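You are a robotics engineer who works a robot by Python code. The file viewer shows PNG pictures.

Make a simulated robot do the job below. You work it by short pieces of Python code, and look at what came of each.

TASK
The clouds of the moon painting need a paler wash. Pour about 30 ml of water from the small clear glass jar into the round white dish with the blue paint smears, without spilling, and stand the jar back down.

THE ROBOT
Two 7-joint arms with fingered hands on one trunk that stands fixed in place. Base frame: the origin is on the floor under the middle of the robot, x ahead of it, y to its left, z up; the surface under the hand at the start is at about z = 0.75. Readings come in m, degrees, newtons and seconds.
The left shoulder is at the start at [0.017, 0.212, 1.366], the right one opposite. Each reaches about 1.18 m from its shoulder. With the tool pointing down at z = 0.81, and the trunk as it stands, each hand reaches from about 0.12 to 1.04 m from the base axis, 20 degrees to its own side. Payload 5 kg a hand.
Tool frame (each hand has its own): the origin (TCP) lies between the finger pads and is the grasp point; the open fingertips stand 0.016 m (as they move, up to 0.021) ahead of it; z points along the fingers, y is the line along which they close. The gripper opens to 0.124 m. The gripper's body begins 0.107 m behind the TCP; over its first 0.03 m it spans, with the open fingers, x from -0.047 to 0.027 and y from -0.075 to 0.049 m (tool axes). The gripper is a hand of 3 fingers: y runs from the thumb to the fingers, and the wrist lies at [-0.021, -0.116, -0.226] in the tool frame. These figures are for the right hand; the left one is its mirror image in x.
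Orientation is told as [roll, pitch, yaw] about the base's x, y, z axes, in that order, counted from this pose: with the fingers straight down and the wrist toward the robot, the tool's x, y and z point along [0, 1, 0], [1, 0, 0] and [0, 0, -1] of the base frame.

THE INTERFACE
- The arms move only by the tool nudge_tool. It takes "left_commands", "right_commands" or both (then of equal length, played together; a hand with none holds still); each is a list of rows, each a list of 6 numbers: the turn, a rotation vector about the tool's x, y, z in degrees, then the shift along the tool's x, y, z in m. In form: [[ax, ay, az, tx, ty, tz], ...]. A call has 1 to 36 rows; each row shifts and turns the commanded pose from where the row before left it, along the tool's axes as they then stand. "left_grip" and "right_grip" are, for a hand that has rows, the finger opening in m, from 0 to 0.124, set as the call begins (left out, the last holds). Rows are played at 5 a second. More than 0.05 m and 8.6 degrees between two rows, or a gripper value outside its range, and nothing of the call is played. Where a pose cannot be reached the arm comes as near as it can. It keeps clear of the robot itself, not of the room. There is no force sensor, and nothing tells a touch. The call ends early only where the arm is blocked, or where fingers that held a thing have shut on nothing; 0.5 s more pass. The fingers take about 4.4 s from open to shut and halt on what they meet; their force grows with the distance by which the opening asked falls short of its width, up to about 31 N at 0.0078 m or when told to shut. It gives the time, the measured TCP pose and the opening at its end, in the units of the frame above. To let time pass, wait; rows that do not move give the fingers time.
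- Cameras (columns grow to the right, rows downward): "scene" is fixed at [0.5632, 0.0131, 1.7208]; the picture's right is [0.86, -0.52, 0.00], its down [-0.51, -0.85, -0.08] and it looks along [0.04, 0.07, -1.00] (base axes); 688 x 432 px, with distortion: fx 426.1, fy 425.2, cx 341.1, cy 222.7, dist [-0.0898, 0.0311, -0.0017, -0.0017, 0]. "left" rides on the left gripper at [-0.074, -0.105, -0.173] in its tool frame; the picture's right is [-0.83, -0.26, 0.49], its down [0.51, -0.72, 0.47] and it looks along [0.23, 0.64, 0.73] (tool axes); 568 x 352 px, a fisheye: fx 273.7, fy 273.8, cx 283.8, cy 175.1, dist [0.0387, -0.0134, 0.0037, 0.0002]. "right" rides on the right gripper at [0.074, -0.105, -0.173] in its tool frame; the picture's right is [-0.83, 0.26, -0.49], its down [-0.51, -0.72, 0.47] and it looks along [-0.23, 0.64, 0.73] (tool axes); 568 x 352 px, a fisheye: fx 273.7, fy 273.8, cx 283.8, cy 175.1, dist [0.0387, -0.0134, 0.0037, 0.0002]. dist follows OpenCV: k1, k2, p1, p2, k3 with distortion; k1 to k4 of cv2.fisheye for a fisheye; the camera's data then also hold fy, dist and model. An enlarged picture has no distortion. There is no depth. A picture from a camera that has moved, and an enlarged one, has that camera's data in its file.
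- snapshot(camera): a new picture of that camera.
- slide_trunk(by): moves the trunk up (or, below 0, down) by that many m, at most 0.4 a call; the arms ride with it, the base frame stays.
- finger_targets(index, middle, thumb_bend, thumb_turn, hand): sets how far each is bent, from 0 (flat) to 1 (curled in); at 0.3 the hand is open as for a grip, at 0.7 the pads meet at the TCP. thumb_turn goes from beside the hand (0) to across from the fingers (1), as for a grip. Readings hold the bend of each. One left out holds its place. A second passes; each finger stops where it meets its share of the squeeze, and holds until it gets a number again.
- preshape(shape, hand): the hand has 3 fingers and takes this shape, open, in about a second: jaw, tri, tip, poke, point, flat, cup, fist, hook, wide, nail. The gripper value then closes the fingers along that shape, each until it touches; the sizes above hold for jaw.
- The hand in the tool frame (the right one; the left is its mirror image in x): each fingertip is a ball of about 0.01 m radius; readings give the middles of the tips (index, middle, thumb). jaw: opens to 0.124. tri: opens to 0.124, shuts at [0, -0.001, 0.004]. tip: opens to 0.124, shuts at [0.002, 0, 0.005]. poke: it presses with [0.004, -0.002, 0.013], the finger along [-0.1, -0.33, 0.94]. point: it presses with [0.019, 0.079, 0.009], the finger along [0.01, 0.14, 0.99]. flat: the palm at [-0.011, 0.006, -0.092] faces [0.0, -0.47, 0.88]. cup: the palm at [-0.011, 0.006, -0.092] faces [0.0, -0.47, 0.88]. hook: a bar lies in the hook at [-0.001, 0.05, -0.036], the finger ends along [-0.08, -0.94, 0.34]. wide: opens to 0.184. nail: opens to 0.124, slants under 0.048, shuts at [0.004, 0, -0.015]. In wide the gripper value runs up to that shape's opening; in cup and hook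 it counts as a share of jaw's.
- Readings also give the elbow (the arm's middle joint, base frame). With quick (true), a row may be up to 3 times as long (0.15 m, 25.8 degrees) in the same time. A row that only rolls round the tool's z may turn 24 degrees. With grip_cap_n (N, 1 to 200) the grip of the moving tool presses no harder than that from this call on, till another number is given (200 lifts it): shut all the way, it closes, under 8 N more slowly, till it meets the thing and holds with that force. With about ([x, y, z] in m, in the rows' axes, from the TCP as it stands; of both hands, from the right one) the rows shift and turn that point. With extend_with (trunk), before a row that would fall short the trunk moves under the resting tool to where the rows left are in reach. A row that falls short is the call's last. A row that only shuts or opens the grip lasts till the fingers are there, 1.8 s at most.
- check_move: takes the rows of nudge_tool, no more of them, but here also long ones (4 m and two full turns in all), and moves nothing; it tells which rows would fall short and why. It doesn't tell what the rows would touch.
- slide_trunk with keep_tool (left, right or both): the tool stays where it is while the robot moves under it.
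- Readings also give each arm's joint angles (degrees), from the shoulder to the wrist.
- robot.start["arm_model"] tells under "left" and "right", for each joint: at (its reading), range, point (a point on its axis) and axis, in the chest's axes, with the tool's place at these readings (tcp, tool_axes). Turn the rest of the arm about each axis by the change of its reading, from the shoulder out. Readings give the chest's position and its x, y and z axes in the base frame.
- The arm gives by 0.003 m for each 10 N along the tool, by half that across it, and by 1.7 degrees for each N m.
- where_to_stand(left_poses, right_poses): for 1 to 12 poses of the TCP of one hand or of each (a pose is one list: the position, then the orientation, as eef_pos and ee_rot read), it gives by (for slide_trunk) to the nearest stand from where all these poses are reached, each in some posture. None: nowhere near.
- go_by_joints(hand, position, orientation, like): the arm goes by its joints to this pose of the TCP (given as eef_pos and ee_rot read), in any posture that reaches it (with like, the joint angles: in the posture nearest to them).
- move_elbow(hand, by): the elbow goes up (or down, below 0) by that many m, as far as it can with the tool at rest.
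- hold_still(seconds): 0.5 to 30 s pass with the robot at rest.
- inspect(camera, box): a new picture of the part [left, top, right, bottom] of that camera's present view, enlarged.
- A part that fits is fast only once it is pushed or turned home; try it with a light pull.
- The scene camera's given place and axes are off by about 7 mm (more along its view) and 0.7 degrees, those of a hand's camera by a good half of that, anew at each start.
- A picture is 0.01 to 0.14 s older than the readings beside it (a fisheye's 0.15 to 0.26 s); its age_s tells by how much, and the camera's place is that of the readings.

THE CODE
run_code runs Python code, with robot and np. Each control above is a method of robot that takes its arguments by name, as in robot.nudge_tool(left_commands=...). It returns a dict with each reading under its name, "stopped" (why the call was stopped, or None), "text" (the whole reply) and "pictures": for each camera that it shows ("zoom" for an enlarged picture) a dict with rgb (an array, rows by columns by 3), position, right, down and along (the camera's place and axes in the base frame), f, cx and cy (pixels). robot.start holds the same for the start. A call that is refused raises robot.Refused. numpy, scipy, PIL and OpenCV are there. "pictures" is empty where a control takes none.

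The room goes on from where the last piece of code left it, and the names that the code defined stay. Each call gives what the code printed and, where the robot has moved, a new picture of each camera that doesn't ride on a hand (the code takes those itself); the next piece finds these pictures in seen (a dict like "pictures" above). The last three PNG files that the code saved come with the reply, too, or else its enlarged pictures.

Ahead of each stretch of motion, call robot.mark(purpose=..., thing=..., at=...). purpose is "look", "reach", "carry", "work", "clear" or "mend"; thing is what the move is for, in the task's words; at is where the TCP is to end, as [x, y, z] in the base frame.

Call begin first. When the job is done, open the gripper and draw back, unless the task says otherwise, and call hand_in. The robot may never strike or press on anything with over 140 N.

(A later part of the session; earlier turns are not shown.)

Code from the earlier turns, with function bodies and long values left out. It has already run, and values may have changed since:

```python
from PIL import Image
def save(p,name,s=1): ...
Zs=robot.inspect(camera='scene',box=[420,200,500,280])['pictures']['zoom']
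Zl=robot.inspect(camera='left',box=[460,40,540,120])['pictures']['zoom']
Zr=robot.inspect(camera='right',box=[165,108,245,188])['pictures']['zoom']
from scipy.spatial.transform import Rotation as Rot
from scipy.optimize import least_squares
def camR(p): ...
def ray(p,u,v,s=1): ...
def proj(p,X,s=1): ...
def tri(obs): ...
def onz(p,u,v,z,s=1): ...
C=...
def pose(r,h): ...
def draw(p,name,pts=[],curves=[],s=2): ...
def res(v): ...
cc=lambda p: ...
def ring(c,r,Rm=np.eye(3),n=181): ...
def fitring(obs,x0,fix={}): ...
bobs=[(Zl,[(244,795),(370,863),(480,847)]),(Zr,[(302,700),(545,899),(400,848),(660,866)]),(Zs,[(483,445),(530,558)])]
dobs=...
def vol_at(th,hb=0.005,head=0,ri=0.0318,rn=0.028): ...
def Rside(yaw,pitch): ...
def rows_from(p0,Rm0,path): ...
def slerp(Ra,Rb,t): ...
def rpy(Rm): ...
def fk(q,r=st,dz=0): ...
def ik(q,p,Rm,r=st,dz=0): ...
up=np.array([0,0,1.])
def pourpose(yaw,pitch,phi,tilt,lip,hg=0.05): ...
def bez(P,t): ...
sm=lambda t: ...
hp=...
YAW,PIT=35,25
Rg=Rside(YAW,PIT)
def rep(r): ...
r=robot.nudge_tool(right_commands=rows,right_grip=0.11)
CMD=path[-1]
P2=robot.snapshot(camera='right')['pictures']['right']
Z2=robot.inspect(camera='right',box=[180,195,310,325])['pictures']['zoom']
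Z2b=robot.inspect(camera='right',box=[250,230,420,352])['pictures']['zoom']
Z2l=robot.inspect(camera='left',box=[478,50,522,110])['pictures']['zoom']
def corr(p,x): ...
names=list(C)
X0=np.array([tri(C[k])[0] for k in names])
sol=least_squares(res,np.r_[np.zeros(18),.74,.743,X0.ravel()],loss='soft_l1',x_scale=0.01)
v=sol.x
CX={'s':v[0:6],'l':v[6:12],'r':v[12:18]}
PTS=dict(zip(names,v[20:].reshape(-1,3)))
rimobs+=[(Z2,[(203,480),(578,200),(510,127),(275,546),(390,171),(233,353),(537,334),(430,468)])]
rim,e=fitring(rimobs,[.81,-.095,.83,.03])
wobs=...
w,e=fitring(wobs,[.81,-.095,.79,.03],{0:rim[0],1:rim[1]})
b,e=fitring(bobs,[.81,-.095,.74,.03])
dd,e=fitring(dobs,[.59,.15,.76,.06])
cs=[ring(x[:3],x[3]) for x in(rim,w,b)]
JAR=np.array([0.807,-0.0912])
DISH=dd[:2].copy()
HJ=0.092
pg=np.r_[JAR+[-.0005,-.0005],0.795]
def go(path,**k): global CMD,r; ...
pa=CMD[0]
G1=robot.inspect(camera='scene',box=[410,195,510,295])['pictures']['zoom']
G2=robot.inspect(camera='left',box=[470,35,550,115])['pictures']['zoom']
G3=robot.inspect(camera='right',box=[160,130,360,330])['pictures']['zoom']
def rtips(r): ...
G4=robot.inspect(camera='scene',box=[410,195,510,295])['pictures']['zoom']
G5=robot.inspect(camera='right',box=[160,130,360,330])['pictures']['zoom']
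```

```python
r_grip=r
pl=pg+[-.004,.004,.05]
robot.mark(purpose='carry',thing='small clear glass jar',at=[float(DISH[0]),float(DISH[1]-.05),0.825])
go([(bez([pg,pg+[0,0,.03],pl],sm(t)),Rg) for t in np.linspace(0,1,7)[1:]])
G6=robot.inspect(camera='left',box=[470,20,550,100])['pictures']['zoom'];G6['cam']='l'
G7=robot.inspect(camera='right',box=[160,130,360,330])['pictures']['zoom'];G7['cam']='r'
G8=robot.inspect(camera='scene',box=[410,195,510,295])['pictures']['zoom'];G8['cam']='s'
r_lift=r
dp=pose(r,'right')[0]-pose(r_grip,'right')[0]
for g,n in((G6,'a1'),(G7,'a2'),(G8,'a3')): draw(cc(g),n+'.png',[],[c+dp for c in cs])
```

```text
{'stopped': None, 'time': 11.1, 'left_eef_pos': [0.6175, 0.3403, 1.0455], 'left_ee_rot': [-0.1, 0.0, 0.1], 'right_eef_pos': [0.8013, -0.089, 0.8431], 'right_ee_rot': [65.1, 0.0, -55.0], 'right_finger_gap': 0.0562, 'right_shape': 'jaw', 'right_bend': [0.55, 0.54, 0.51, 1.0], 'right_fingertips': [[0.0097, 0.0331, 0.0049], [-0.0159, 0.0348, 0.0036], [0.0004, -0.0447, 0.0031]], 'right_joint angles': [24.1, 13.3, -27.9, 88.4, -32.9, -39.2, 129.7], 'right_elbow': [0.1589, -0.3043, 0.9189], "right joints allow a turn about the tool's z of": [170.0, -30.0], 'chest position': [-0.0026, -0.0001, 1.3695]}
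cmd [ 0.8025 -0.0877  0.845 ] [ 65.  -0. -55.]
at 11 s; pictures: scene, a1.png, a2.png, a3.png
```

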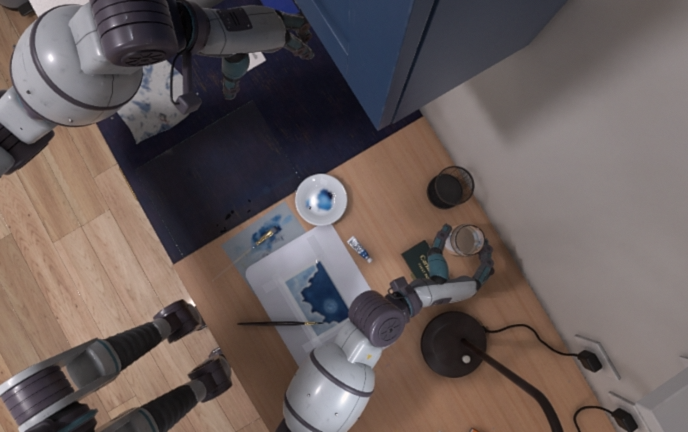

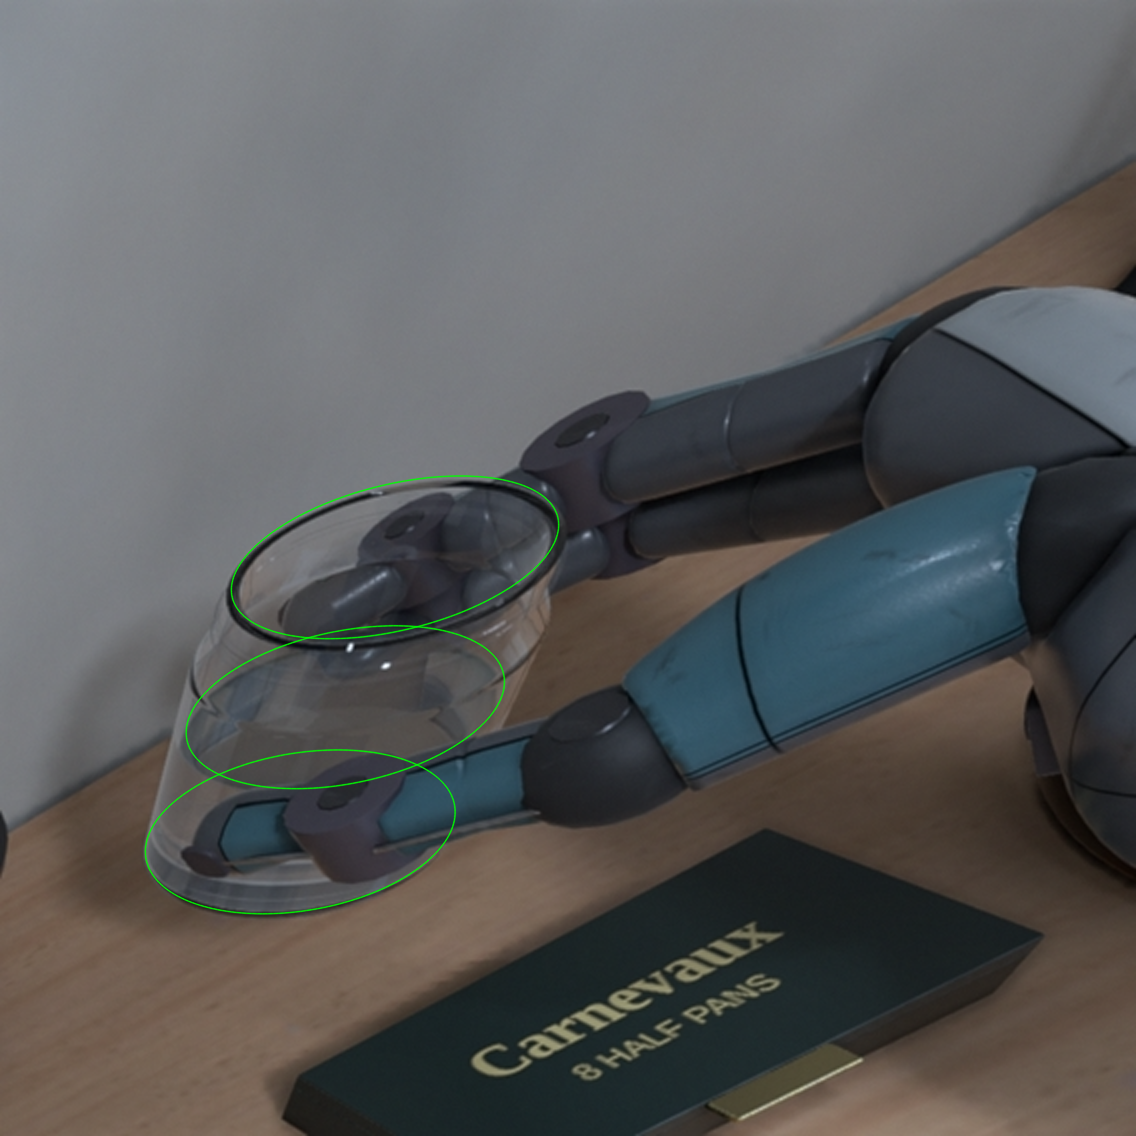

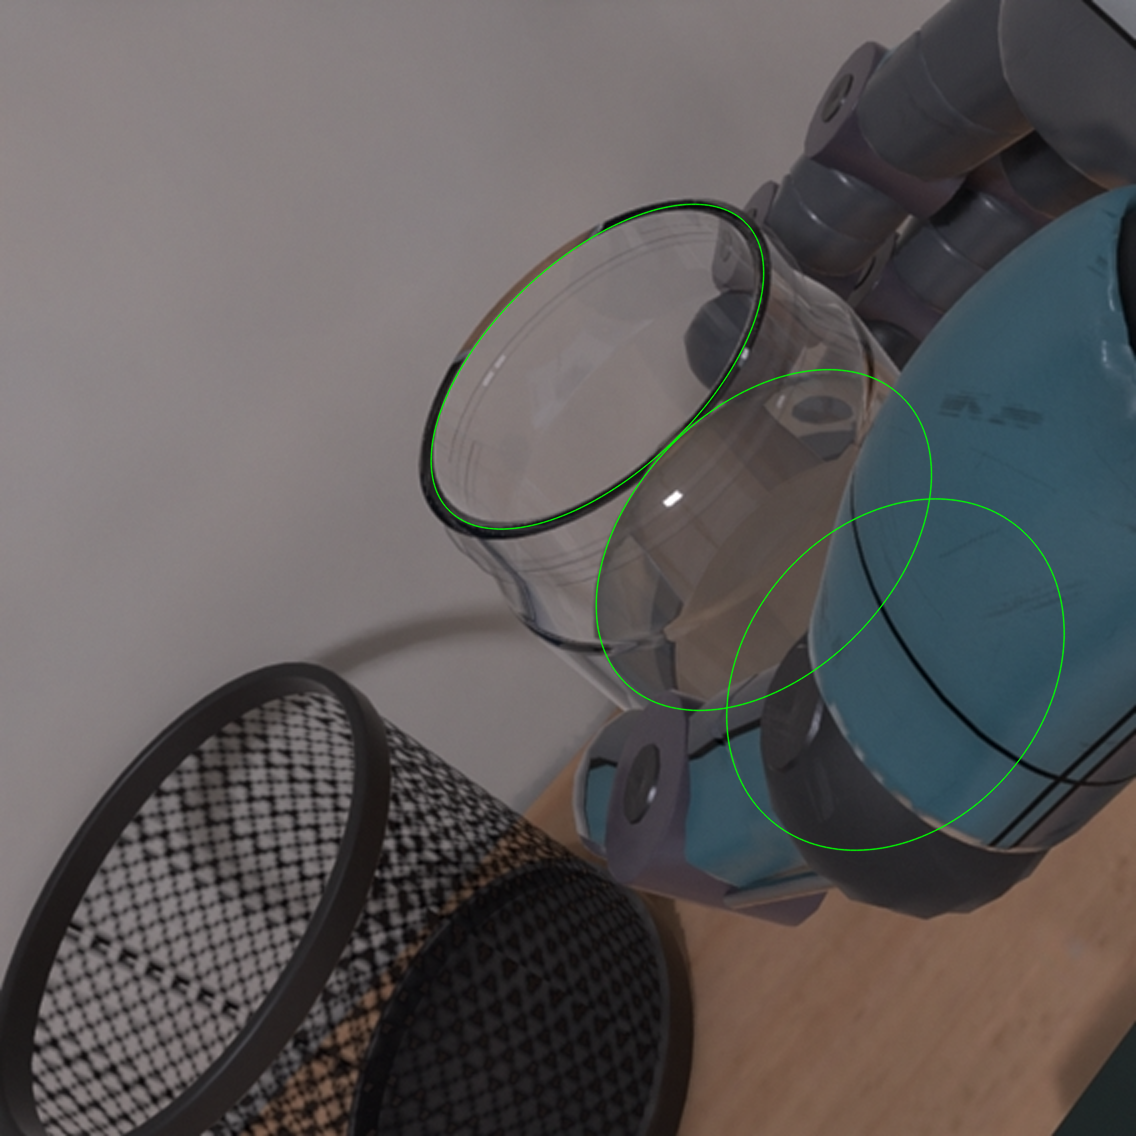

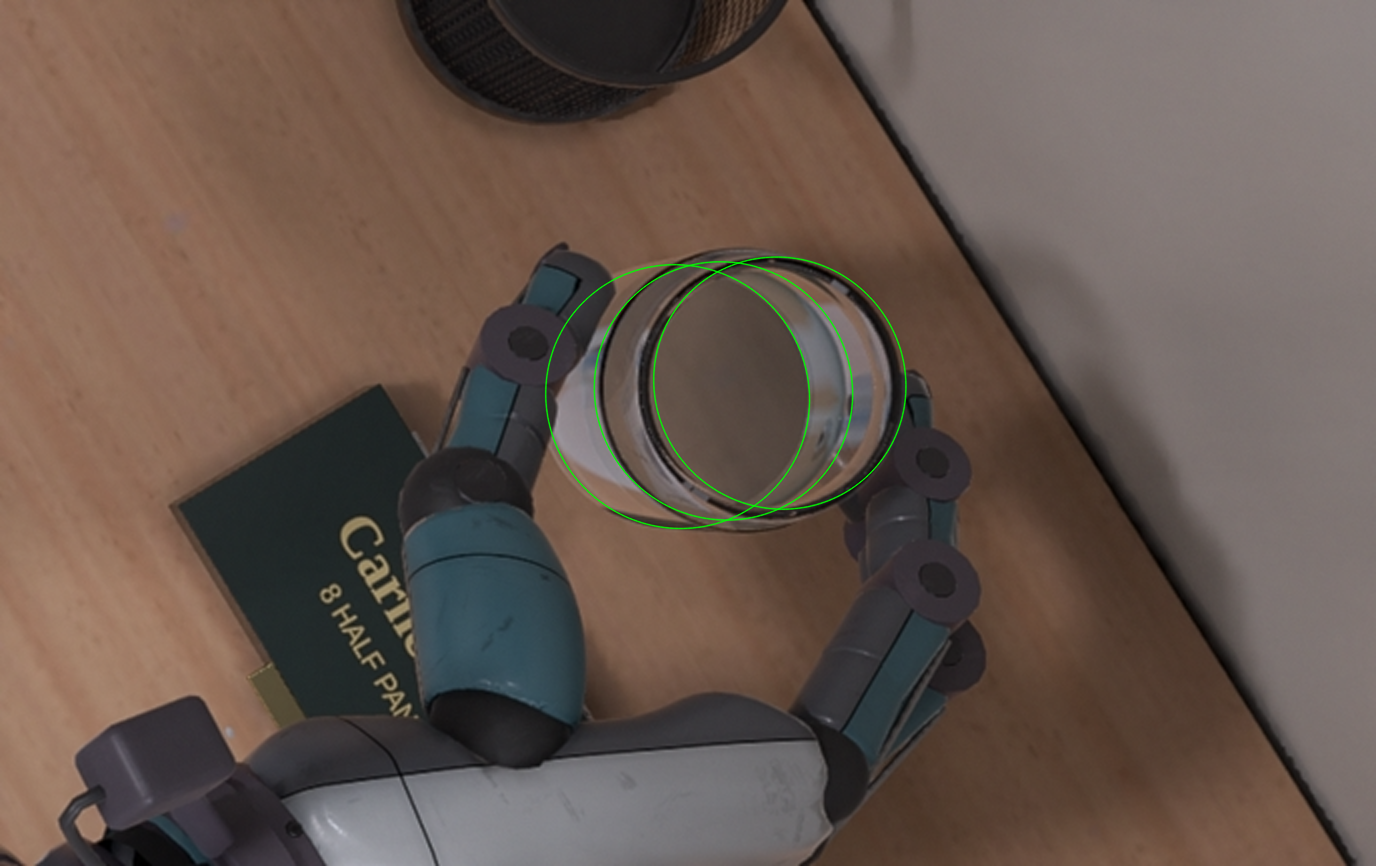

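```python
YAW2,PHI=72,13
dvec=np.array([np.cos(np.radians(YAW2+PHI)),np.sin(np.radians(YAW2+PHI)),0]); axv=np.cross(up,dvec)
RIMT=Rg.T@np.array([-.002,.0005,.040]); AXT=Rg.T@up     # rim centre and jar axis in the (commanded) tool frame
def basis(a,d):
    e=d-a*(a@d);e/=np.linalg.norm(e); return np.c_[e,np.cross(a,e),a]
def jarpts(p,Rm):
    c=p+Rm@RIMT;a=Rm@AXT;B=basis(a,dvec)
    return np.vstack([ring(c-a*h,.0335,B,37) for h in np.linspace(.018,HJ,20)]+[ring(c-a*HJ,q,B,37) for q in(.01,.02,.027)])
dr_=ring(np.r_[DISH,0.762],.058,n=91)
def clear(p,Rm):
    J=jarpts(p,Rm); d1=np.linalg.norm(J[:,None]-dr_[None],axis=2).min()
    T=p+np.array([[0,-.043,.008],[0,-.05,-.012],[0,-.058,-.045]])@Rm.T
    return d1,J[:,2].min()-0.7465,np.linalg.norm(T[:,None]-dr_[None],axis=2).min()-.014,T[:,2].min()-.014-.7465
LIPXY=DISH-0.005*dvec[:2]
def ppose(t):
    Rm=Rot.from_rotvec(axv*np.radians(t)).as_matrix()@Rside(YAW2,PIT)
    a=Rm@AXT; lipo=Rm@RIMT+.029*basis(a,dvec)[:,0]
    z=np.interp(t,[0,20,35,45,52,57,64,70],[.885,.868,.848,.832,.820,.8125,.803,.796])
    back=np.interp(t,[0,20,35,45,52],[.024,.012,.005,.001,0])
    return np.r_[LIPXY-back*dvec[:2],z]-lipo,Rm
for t in(0,10,20,30,35,40,45,52,57,60,64,68): print(t,ppose(t)[0],np.round(clear(*ppose(t)),3))
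pe,Re=ppose(0); pa,Ra=CMD
carry=[(bez([pa,pa+[-.09,.04,.005],pe+[.03,-.07,.005],pe],sm(t)),slerp(Ra,Re,sm((t-.1)/.9))) for t in np.linspace(0,1,19)[1:]]
print('stem',min(np.hypot(*((p+hp@Rm.T)[:,:2]-[.70,-.285]).T).min() for p,Rm in carry),'cup',min(np.hypot(*((p+Rm@[0,-.045,.005])[:2]-[.846,.021])) for p,Rm in carry)-.055)
print(robot.check_move(right_commands=rows_from(*CMD,carry+[ppose(t) for t in range(5,71,5)]))['text'])
```

```text
0 [0.5906 0.0924 0.845 ] [0.031 0.046 0.066 0.081]
10 [0.5906 0.0919 0.842 ] [0.026 0.039 0.06  0.075]
20 [0.5906 0.0925 0.84  ] [0.021 0.034 0.055 0.071]
30 [0.5907 0.0929 0.834 ] [0.011 0.026 0.047 0.062]
35 [0.5907 0.0936 0.8313] [0.008 0.024 0.043 0.058]
40 [0.5908 0.0943 0.8274] [0.007 0.02  0.038 0.054]
45 [0.5909 0.0954 0.8235] [0.008 0.017 0.033 0.049]
52 [0.5909 0.0957 0.8175] [0.009 0.013 0.026 0.042]
57 [0.5909 0.0957 0.8142] [0.009 0.012 0.023 0.038]
60 [0.5909 0.0958 0.8127] [0.009 0.012 0.021 0.036]
64 [0.5909 0.0962 0.8107] [0.009 0.012 0.018 0.034]
68 [0.591  0.0969 0.8093] [0.01  0.013 0.017 0.032]
stem 0.0964566999557904 cup 0.04128578731553758
every row is in reach
right fingertips at the last pose, as now bent (base frame): [[0.626, 0.1, 0.809], [0.623, 0.075, 0.813], [0.548, 0.104, 0.795]]
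at 11 s; pictures: scene
```

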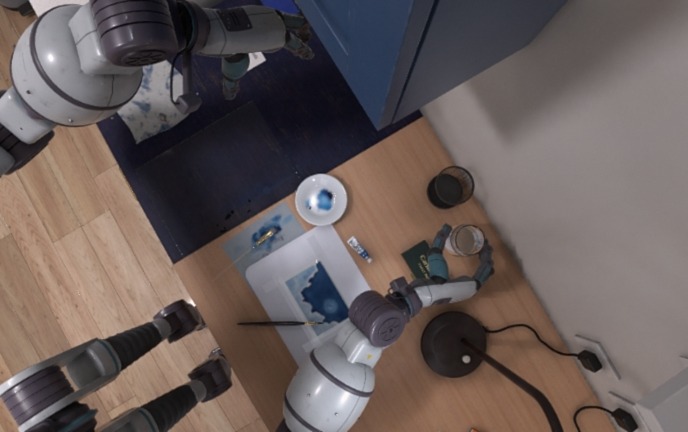

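```python
ZL=([0,20,35,46,52,57,64,70],[.885,.872,.855,.837,.824,.8145,.805,.798])
def ppose(t):
    Rm=Rot.from_rotvec(axv*np.radians(t)).as_matrix()@Rside(YAW2,PIT)
    a=Rm@AXT; lipo=Rm@RIMT+.029*basis(a,dvec)[:,0]
    back=np.interp(t,[0,20,35,45,52],[.024,.012,.005,.001,0])
    return np.r_[LIPXY-back*dvec[:2],np.interp(t,*ZL)]-lipo,Rm
robot.mark(purpose='carry',thing='small clear glass jar',at=list(map(float,pe)))
go(carry)
def shot(cam,box):
    g=robot.inspect(camera=cam,box=box)['pictures']['zoom'];g['cam']=cam[0];return g
def jarcurves(p,Rm):
    c=p+Rm@RIMT;a=Rm@AXT;B=basis(a,dvec); return [ring(c,.0289,B),ring(c-a*(HJ-.003),.0335,B)]
U1=shot('right',[160,130,360,330]);U2=shot('left',[440,140,560,260])
if r['stopped'] is None and r['right_finger_gap']>.05:
    robot.mark(purpose='work',thing='pour water from the jar into the round white dish',at=list(map(float,ppose(63)[0])))
    go([ppose(46*sm(t)) for t in np.linspace(0,1,17)[1:]])
H1=shot('left',[430,170,550,290]);H2=shot('right',[140,130,360,350]);H3=shot('scene',[270,150,380,260])
for g,n in((H1,'a1'),(H2,'a2'),(H3,'a3')): draw(cc(g),n+'.png',[],jarcurves(*CMD)+[ring(dd[:3],dd[3])])
```

```text
{'stopped': None, 'time': 15.1, 'left_eef_pos': [0.6173, 0.3402, 1.0456], 'left_ee_rot': [-0.1, 0.0, 0.1], 'right_eef_pos': [0.5877, 0.0935, 0.8436], 'right_ee_rot': [65.0, 0.0, -18.1], 'right_finger_gap': 0.0559, 'right_shape': 'jaw', 'right_bend': [0.55, 0.54, 0.51, 1.0], 'right_fingertips': [[0.0078, 0.0328, 0.0056], [-0.0159, 0.0348, 0.0036], [0.0009, -0.0451, 0.003]], 'right_joint angles': [21.4, 27.4, -49.8, 105.9, -14.2, -28.1, 117.5], 'right_elbow': [0.1232, -0.407, 0.9426], "right joints allow a turn about the tool's z of": [150.0, -310.0], 'chest position': [-0.0026, -0.0002, 1.3694]}
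cmd [0.5906 0.0924 0.845 ] [ 65.   0. -18.]
{'stopped': None, 'time': 18.7, 'left_eef_pos': [0.6173, 0.3404, 1.0455], 'left_ee_rot': [-0.1, 0.0, 0.1], 'right_eef_pos': [0.5896, 0.0952, 0.8285], 'right_ee_rot': [19.6, -9.3, -14.2], 'right_finger_gap': 0.0552, 'right_shape': 'jaw', 'right_bend': [0.55, 0.54, 0.52, 1.0], 'right_fingertips': [[0.0078, 0.0328, 0.0056], [-0.0159, 0.0348, 0.0036], [0.0009, -0.0451, 0.003]], 'right_joint angles': [39.0, 22.7, -66.2, 109.0, -8.9, -75.7, 90.8], 'right_elbow': [0.2466, -0.3677, 0.9737], "right joints allow a turn about the tool's z of": [90.0, -360.0], 'chest position': [-0.0026, 0.0, 1.3693]}
cmd [0.5909 0.0954 0.8294] [ 19.7436  -9.3123 -14.1112]
at 19 s; pictures: scene, a1.png, a2.png, a3.png
```

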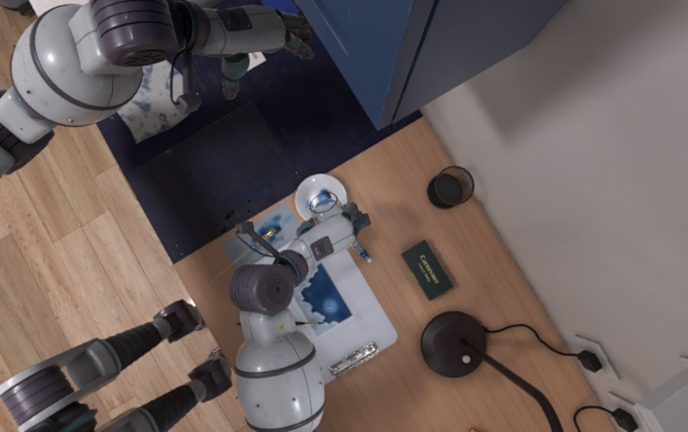

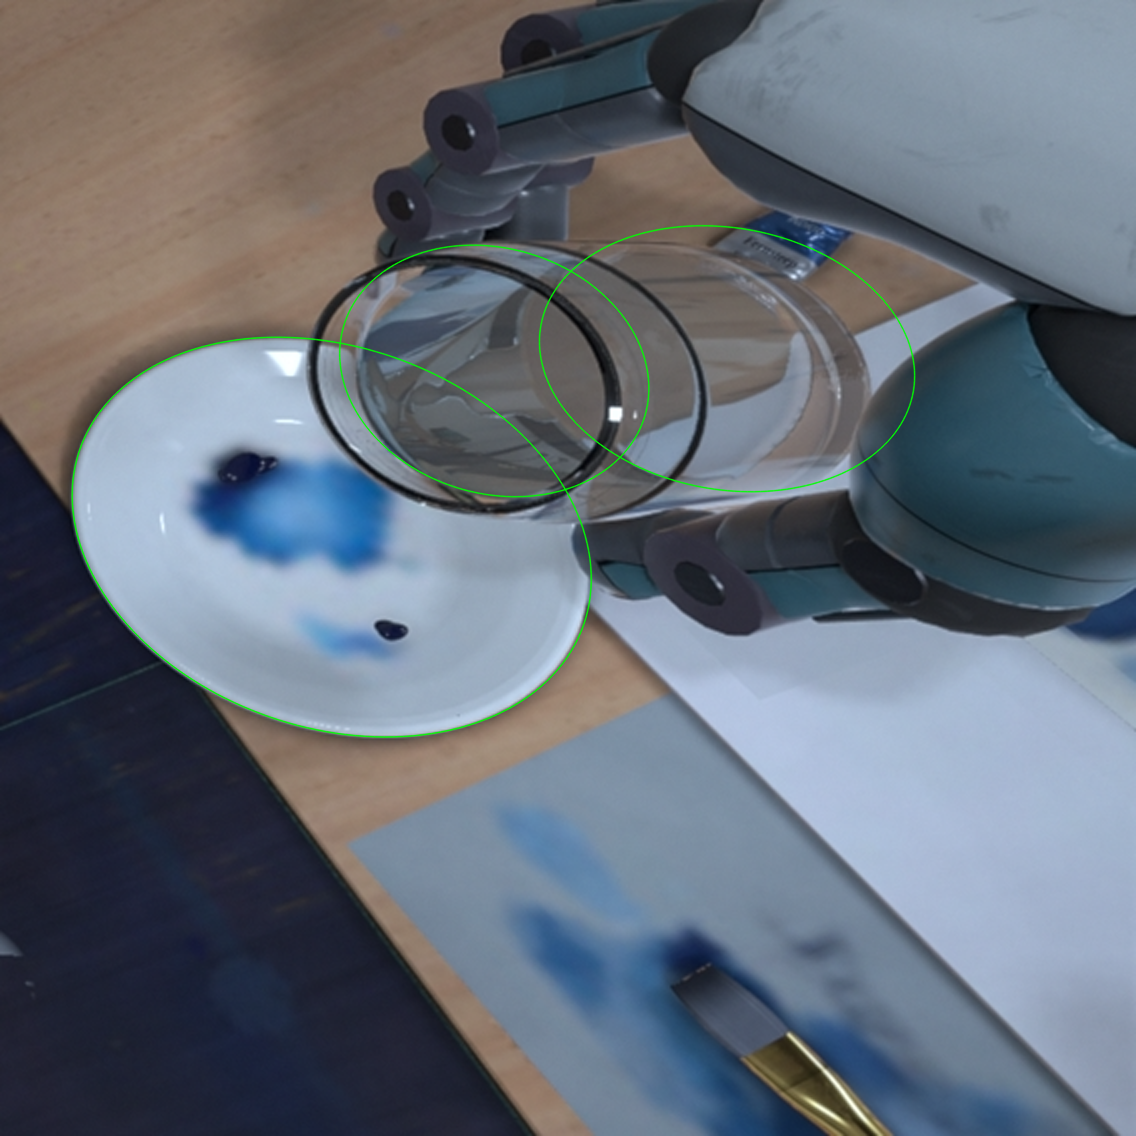

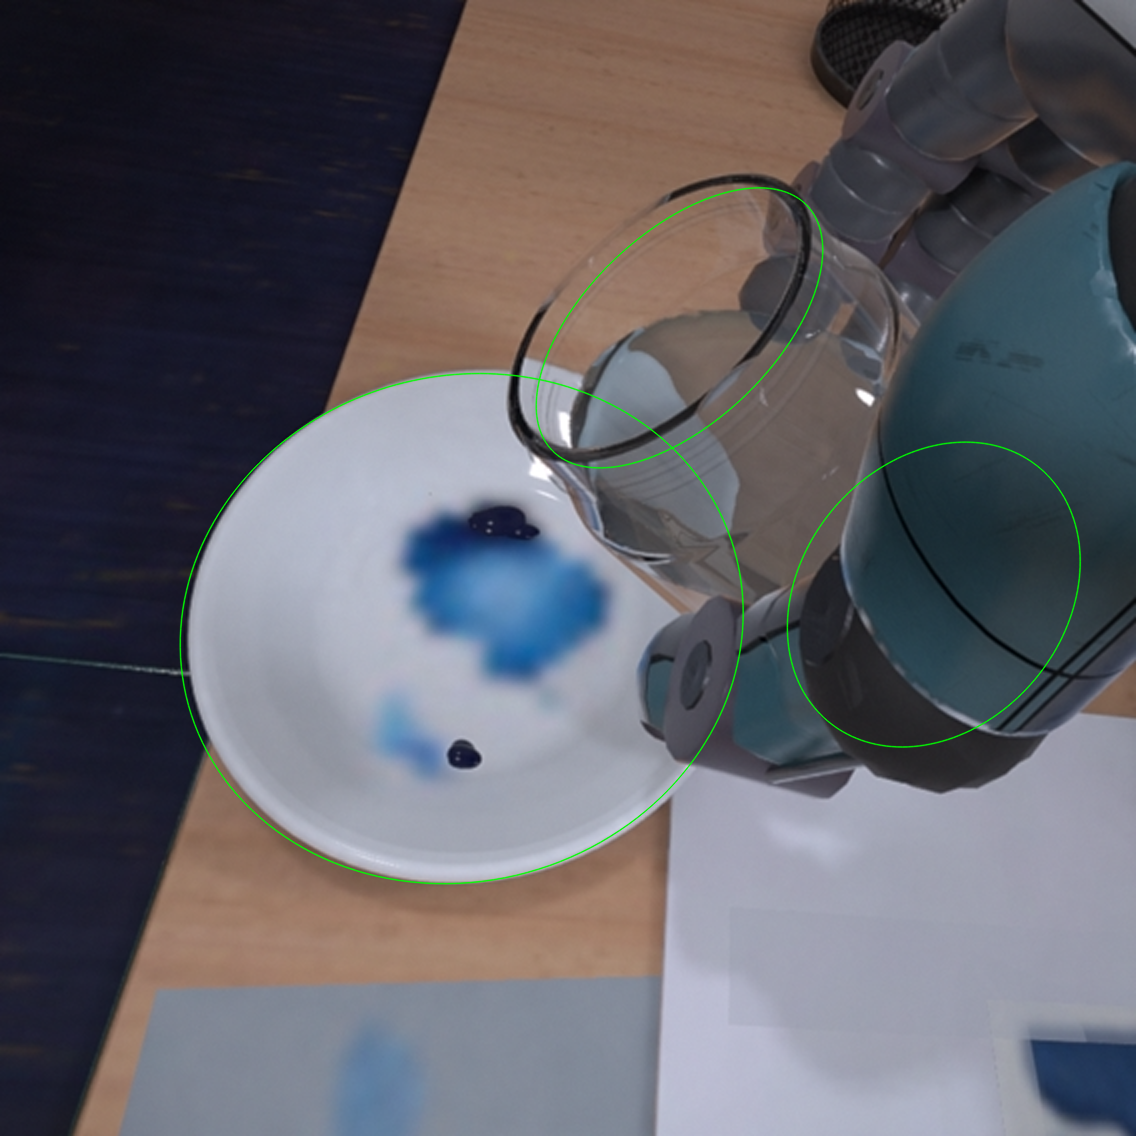

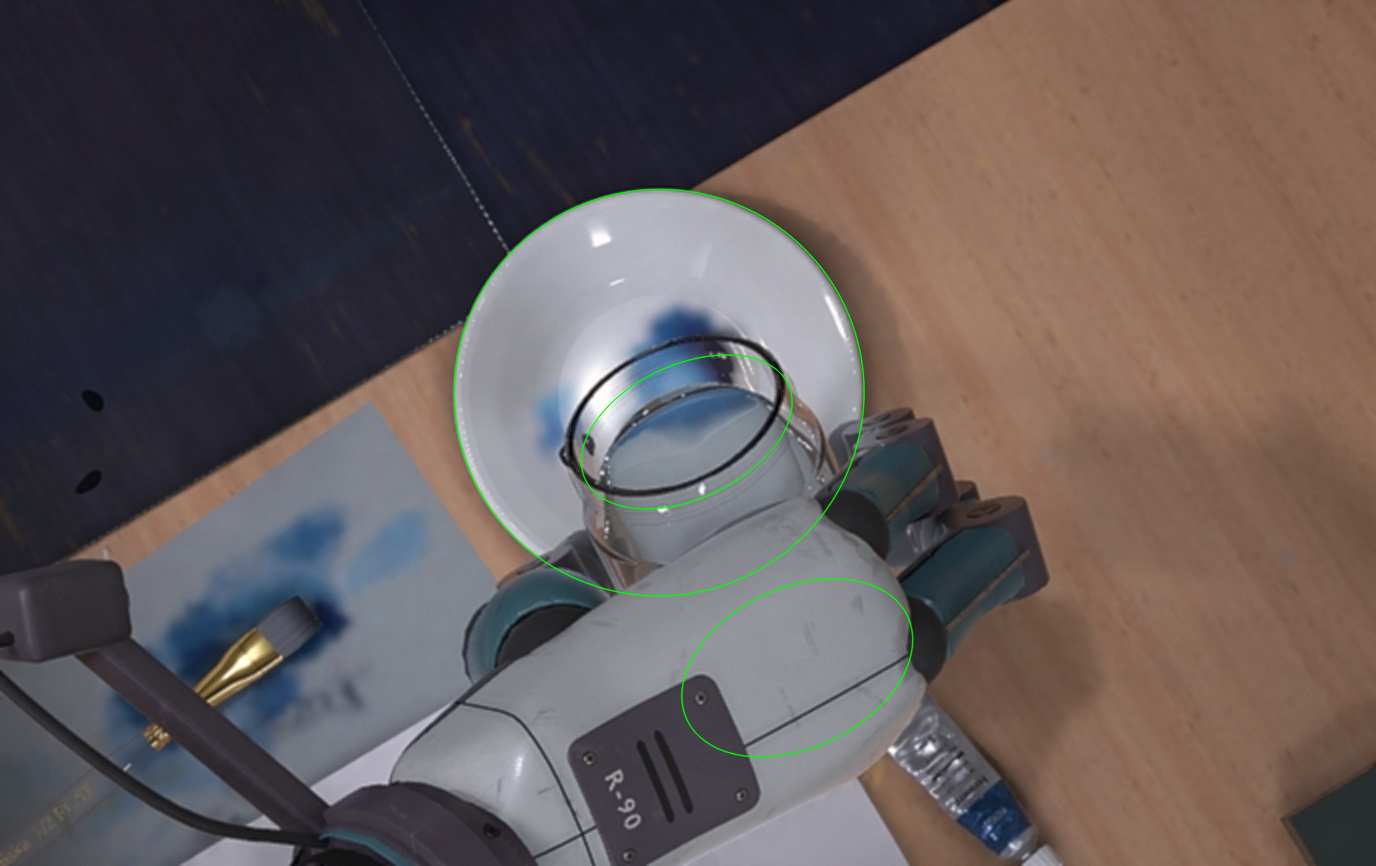

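```python
H4=shot('right',[160,130,360,330])
im=np.vstack([np.hstack([G5['rgb'],G7['rgb']]),np.hstack([U1['rgb'],H4['rgb']])]).copy()
for x in(210,380): im[:,x]=im[:,x+568]=(0,255,0)
for y in(100,268): im[y]=im[y+568]=(0,255,0)
Image.fromarray(im).save('a1.png')
save(H1,'a2.png',2); save(U2,'a3.png',2)
```

```text
at 19 s; pictures: a1.png, a2.png, a3.png
```

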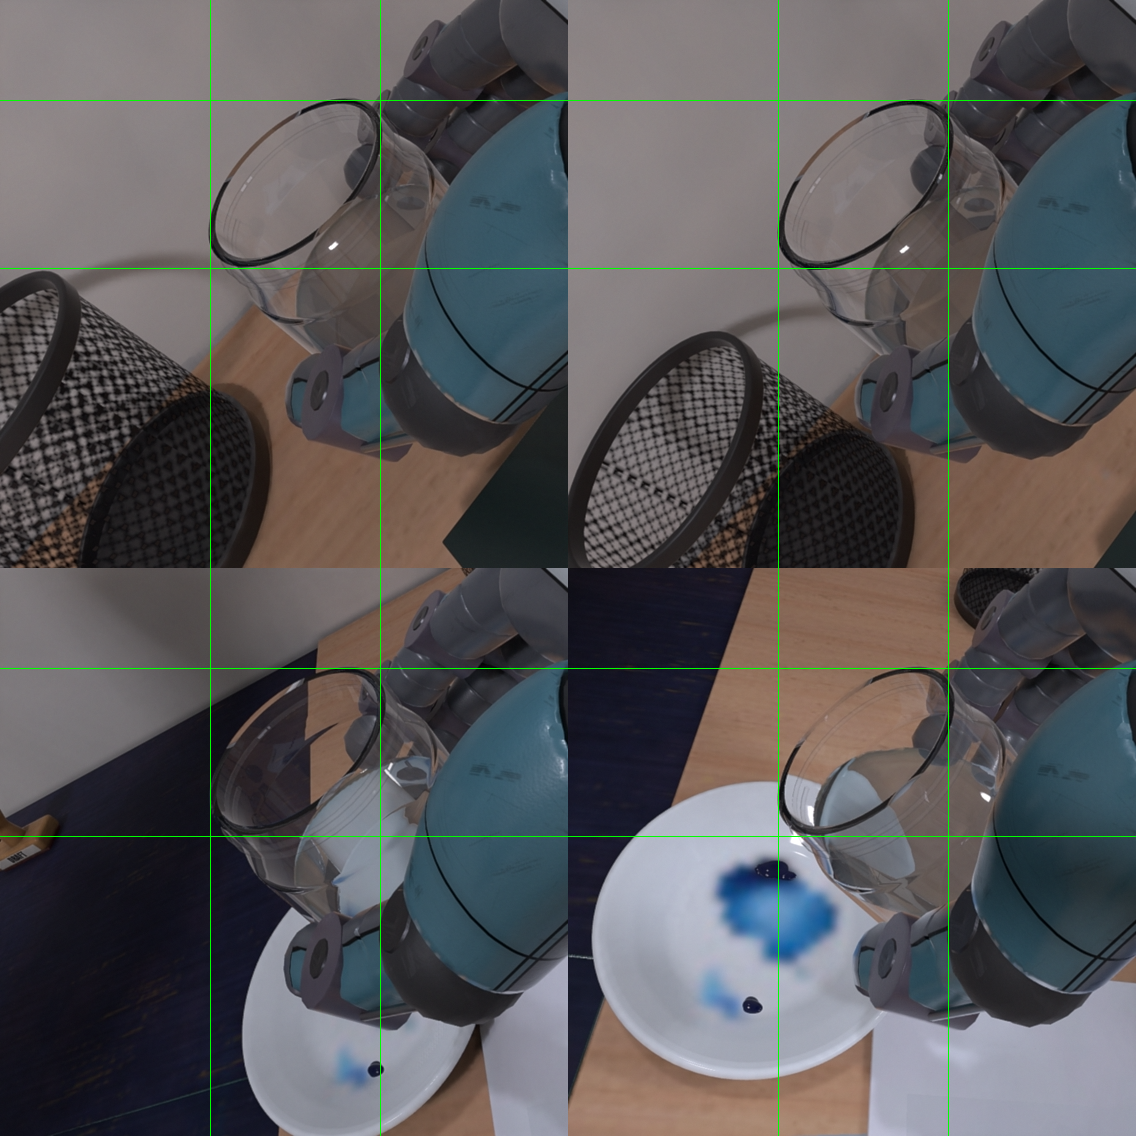

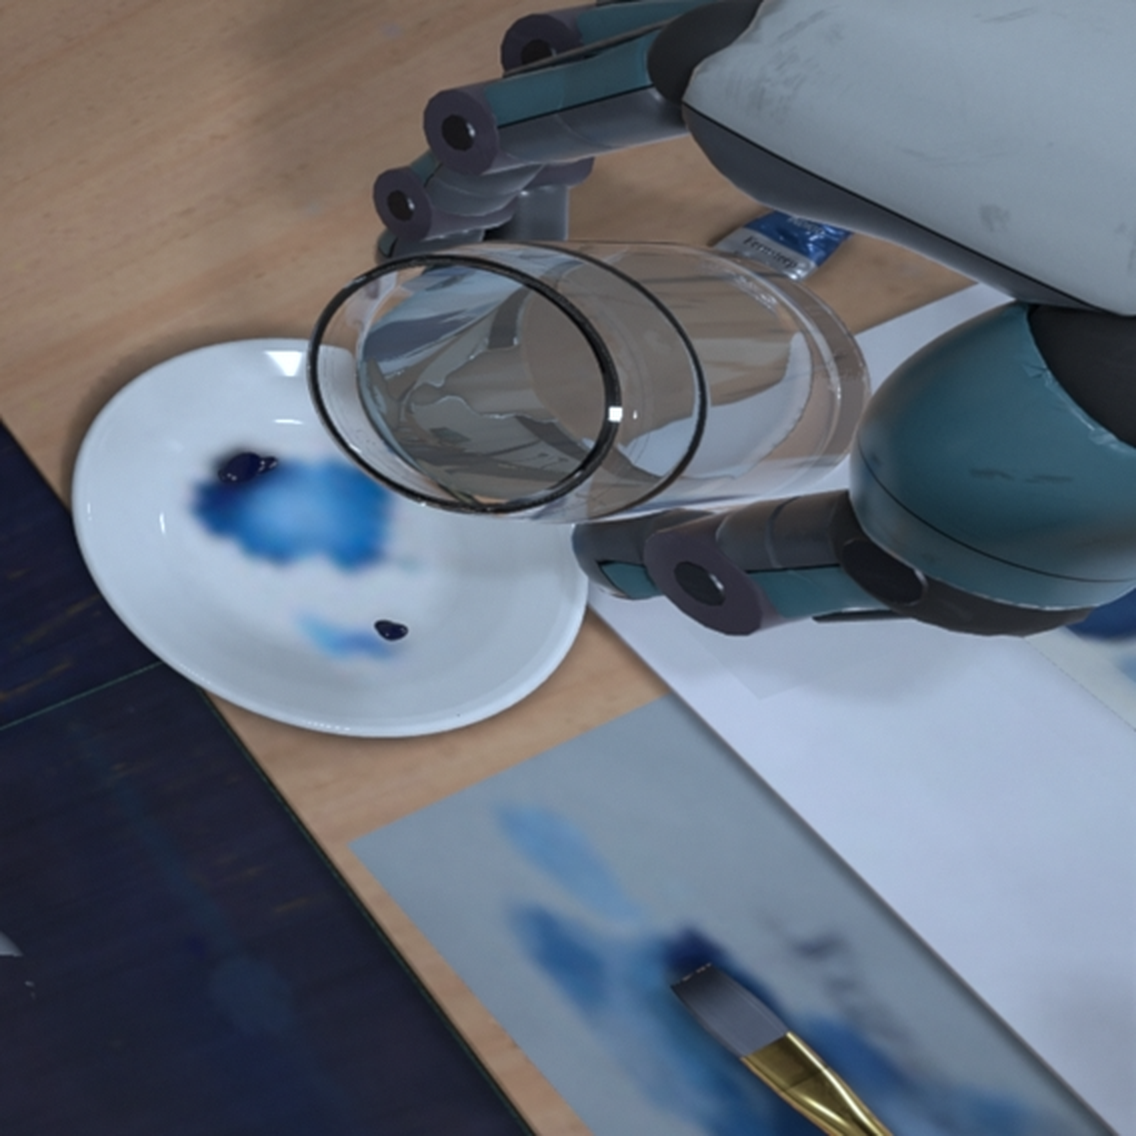

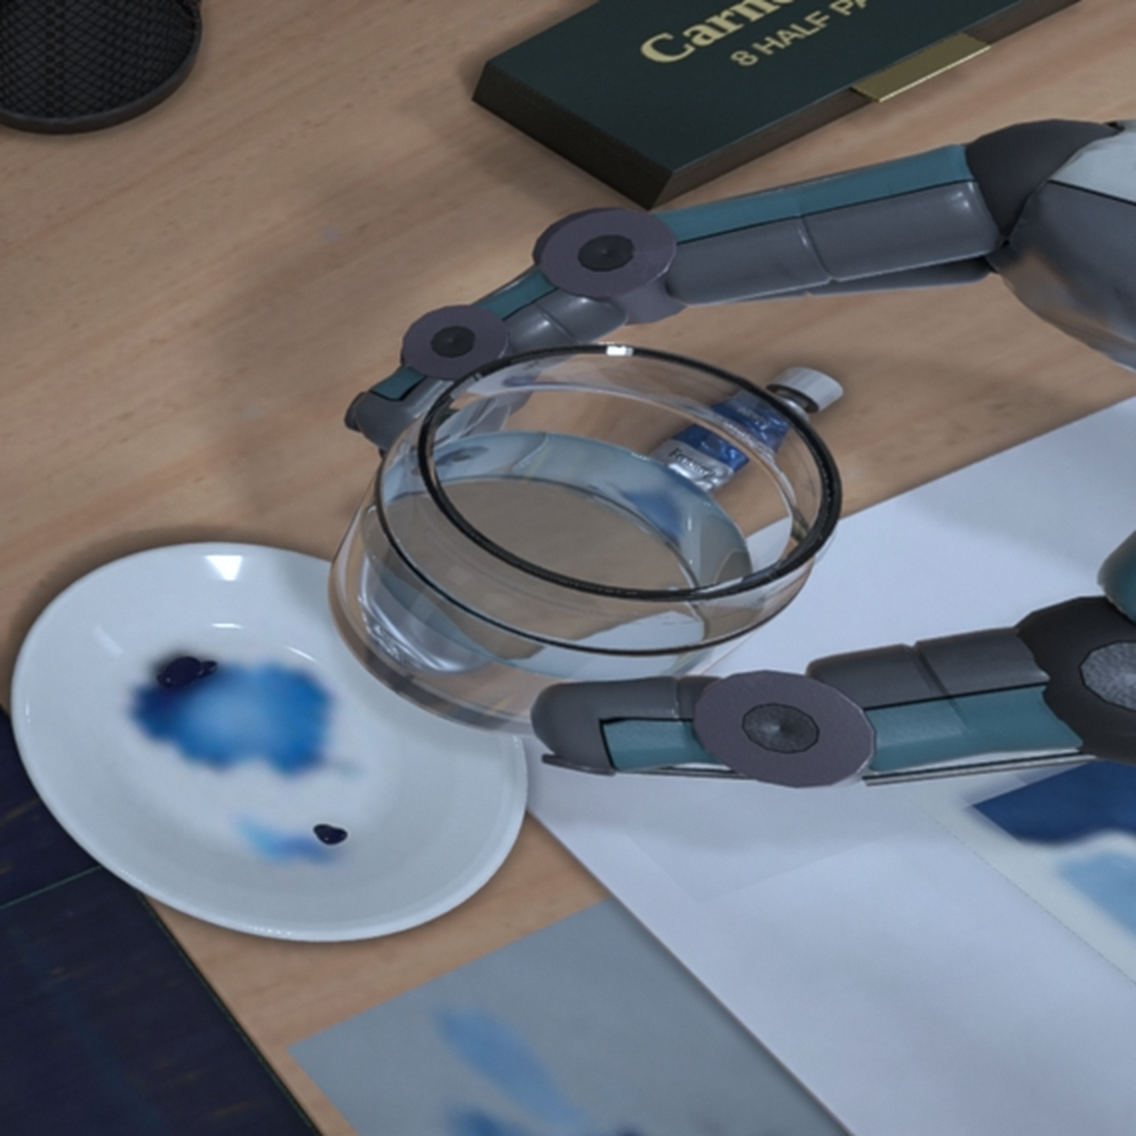

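```python
from scipy.ndimage import map_coordinates,gaussian_filter
def local(p,marks):
    # small extra correction so that fixed marks near the dish fall where they are seen
    q=cc(p)
    f=lambda x:np.r_[np.concatenate([proj(corr(q,x),PTS[k],2)[0]-uv for k,uv in marks.items()])/1.5,x[:3]/.002,x[3:]/np.radians(.15)]
    s=least_squares(f,np.zeros(6),x_scale=.001); print(s.x[:3],np.degrees(s.x[3:]),s.cost); return s.x
xl=local(H1,{'blob':(390,630),'grey':(348,846),'bigblob':(243,466)})
xr=local(H2,{'blob':(464,755),'grey':(158,991),'bigblob':(499,522),'tape':(730,907),'tape2':(728,1025)})
def darkpts(p,curve,w=10,minc=18):
    g=gaussian_filter(p['rgb'].astype(float).mean(2),.7); u=proj(p,curve); T=np.gradient(u,axis=0); Nn=np.c_[-T[:,1],T[:,0]]/np.linalg.norm(T,axis=1)[:,None]
    s=np.linspace(-w,w,8*w+1); out=[]
    for a,n in zip(u,Nn):
        pr=map_coordinates(g,[a[1]+s*n[1],a[0]+s*n[0]],order=1,mode='nearest'); i=pr.argmin()
        if 8<i<len(s)-9:
            c=min(pr[:i].max(),pr[i:].max())-pr[i]
            if c>minc and pr[i]<75:
                th=pr[i]+c/2; l=i;h=i
                while pr[l]<th:l-=1
                while pr[h]<th:h+=1
                out.append(a+n*(s[l]+s[h])/2)
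    return np.array(out)
def cdist(u,pts):
    a=u[:-1];b=u[1:]-a; d=pts[:,None]-a[None]; t=np.clip((d*b).sum(2)/(b*b).sum(1),0,1); e=d-t[...,None]*b; D=np.linalg.norm(e,axis=2); i=D.argmin(1); k=np.arange(len(pts))
    return D[k,i]*np.sign(e[k,i,0]*b[i,1]-e[k,i,1]*b[i,0])
def axis_of(t,az): t,az=np.radians([t,az]); return np.array([np.sin(t)*np.cos(az),np.sin(t)*np.sin(az),np.cos(t)])
def fitjar(views,x0,ws=(10,6,5)):
    x=np.array(x0,float)
    rc=lambda x:ring(x[:3],x[5],basis(axis_of(x[3],x[4]),dvec))
    for w in ws:
        P=[darkpts(p,rc(x),w) for p in views]
        s=least_squares(lambda x:np.concatenate([cdist(proj(p,rc(x)),q) for p,q in zip(views,P)]),x,loss='cauchy',f_scale=.7,x_scale=[.001]*3+[1,1,.001]); x=s.x
    print('n',[len(q) for q in P],'med',np.median(abs(s.fun)).round(2)); return x
def jc(x):
    a=axis_of(x[3],x[4]);B=basis(a,dvec); return [ring(x[:3],x[5],B),ring(x[:3]-a*(HJ-.003),.0335,B)]
V=[corr(cc(H1),xl),corr(cc(H4),xr),cc(H3)]
c0=tri([(V[0],463,383,2),(V[2],675,416,2)])[0]
xj=fitjar(V,np.r_[c0,46,85,.0289]); print(xj,'model',CMD[0]+CMD[1]@RIMT)
for g,n in zip(V,('a1','a2','a3')): draw(g,n+'.png',[],jc(xj))
```

```text
[ 0.0007 -0.      0.0005] [0.0144 0.0171 0.0025] 0.3410973983158297
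[-0.0018  0.0005  0.0007] [0.0086 0.0217 0.0855] 2.7309655184612085
n [113, 144, 165] med 0.38
[ 0.5912  0.1286  0.8592 44.6825 84.3053  0.0288] model [0.5915 0.1235 0.8579]
at 19 s; pictures: a1.png, a2.png, a3.png
```

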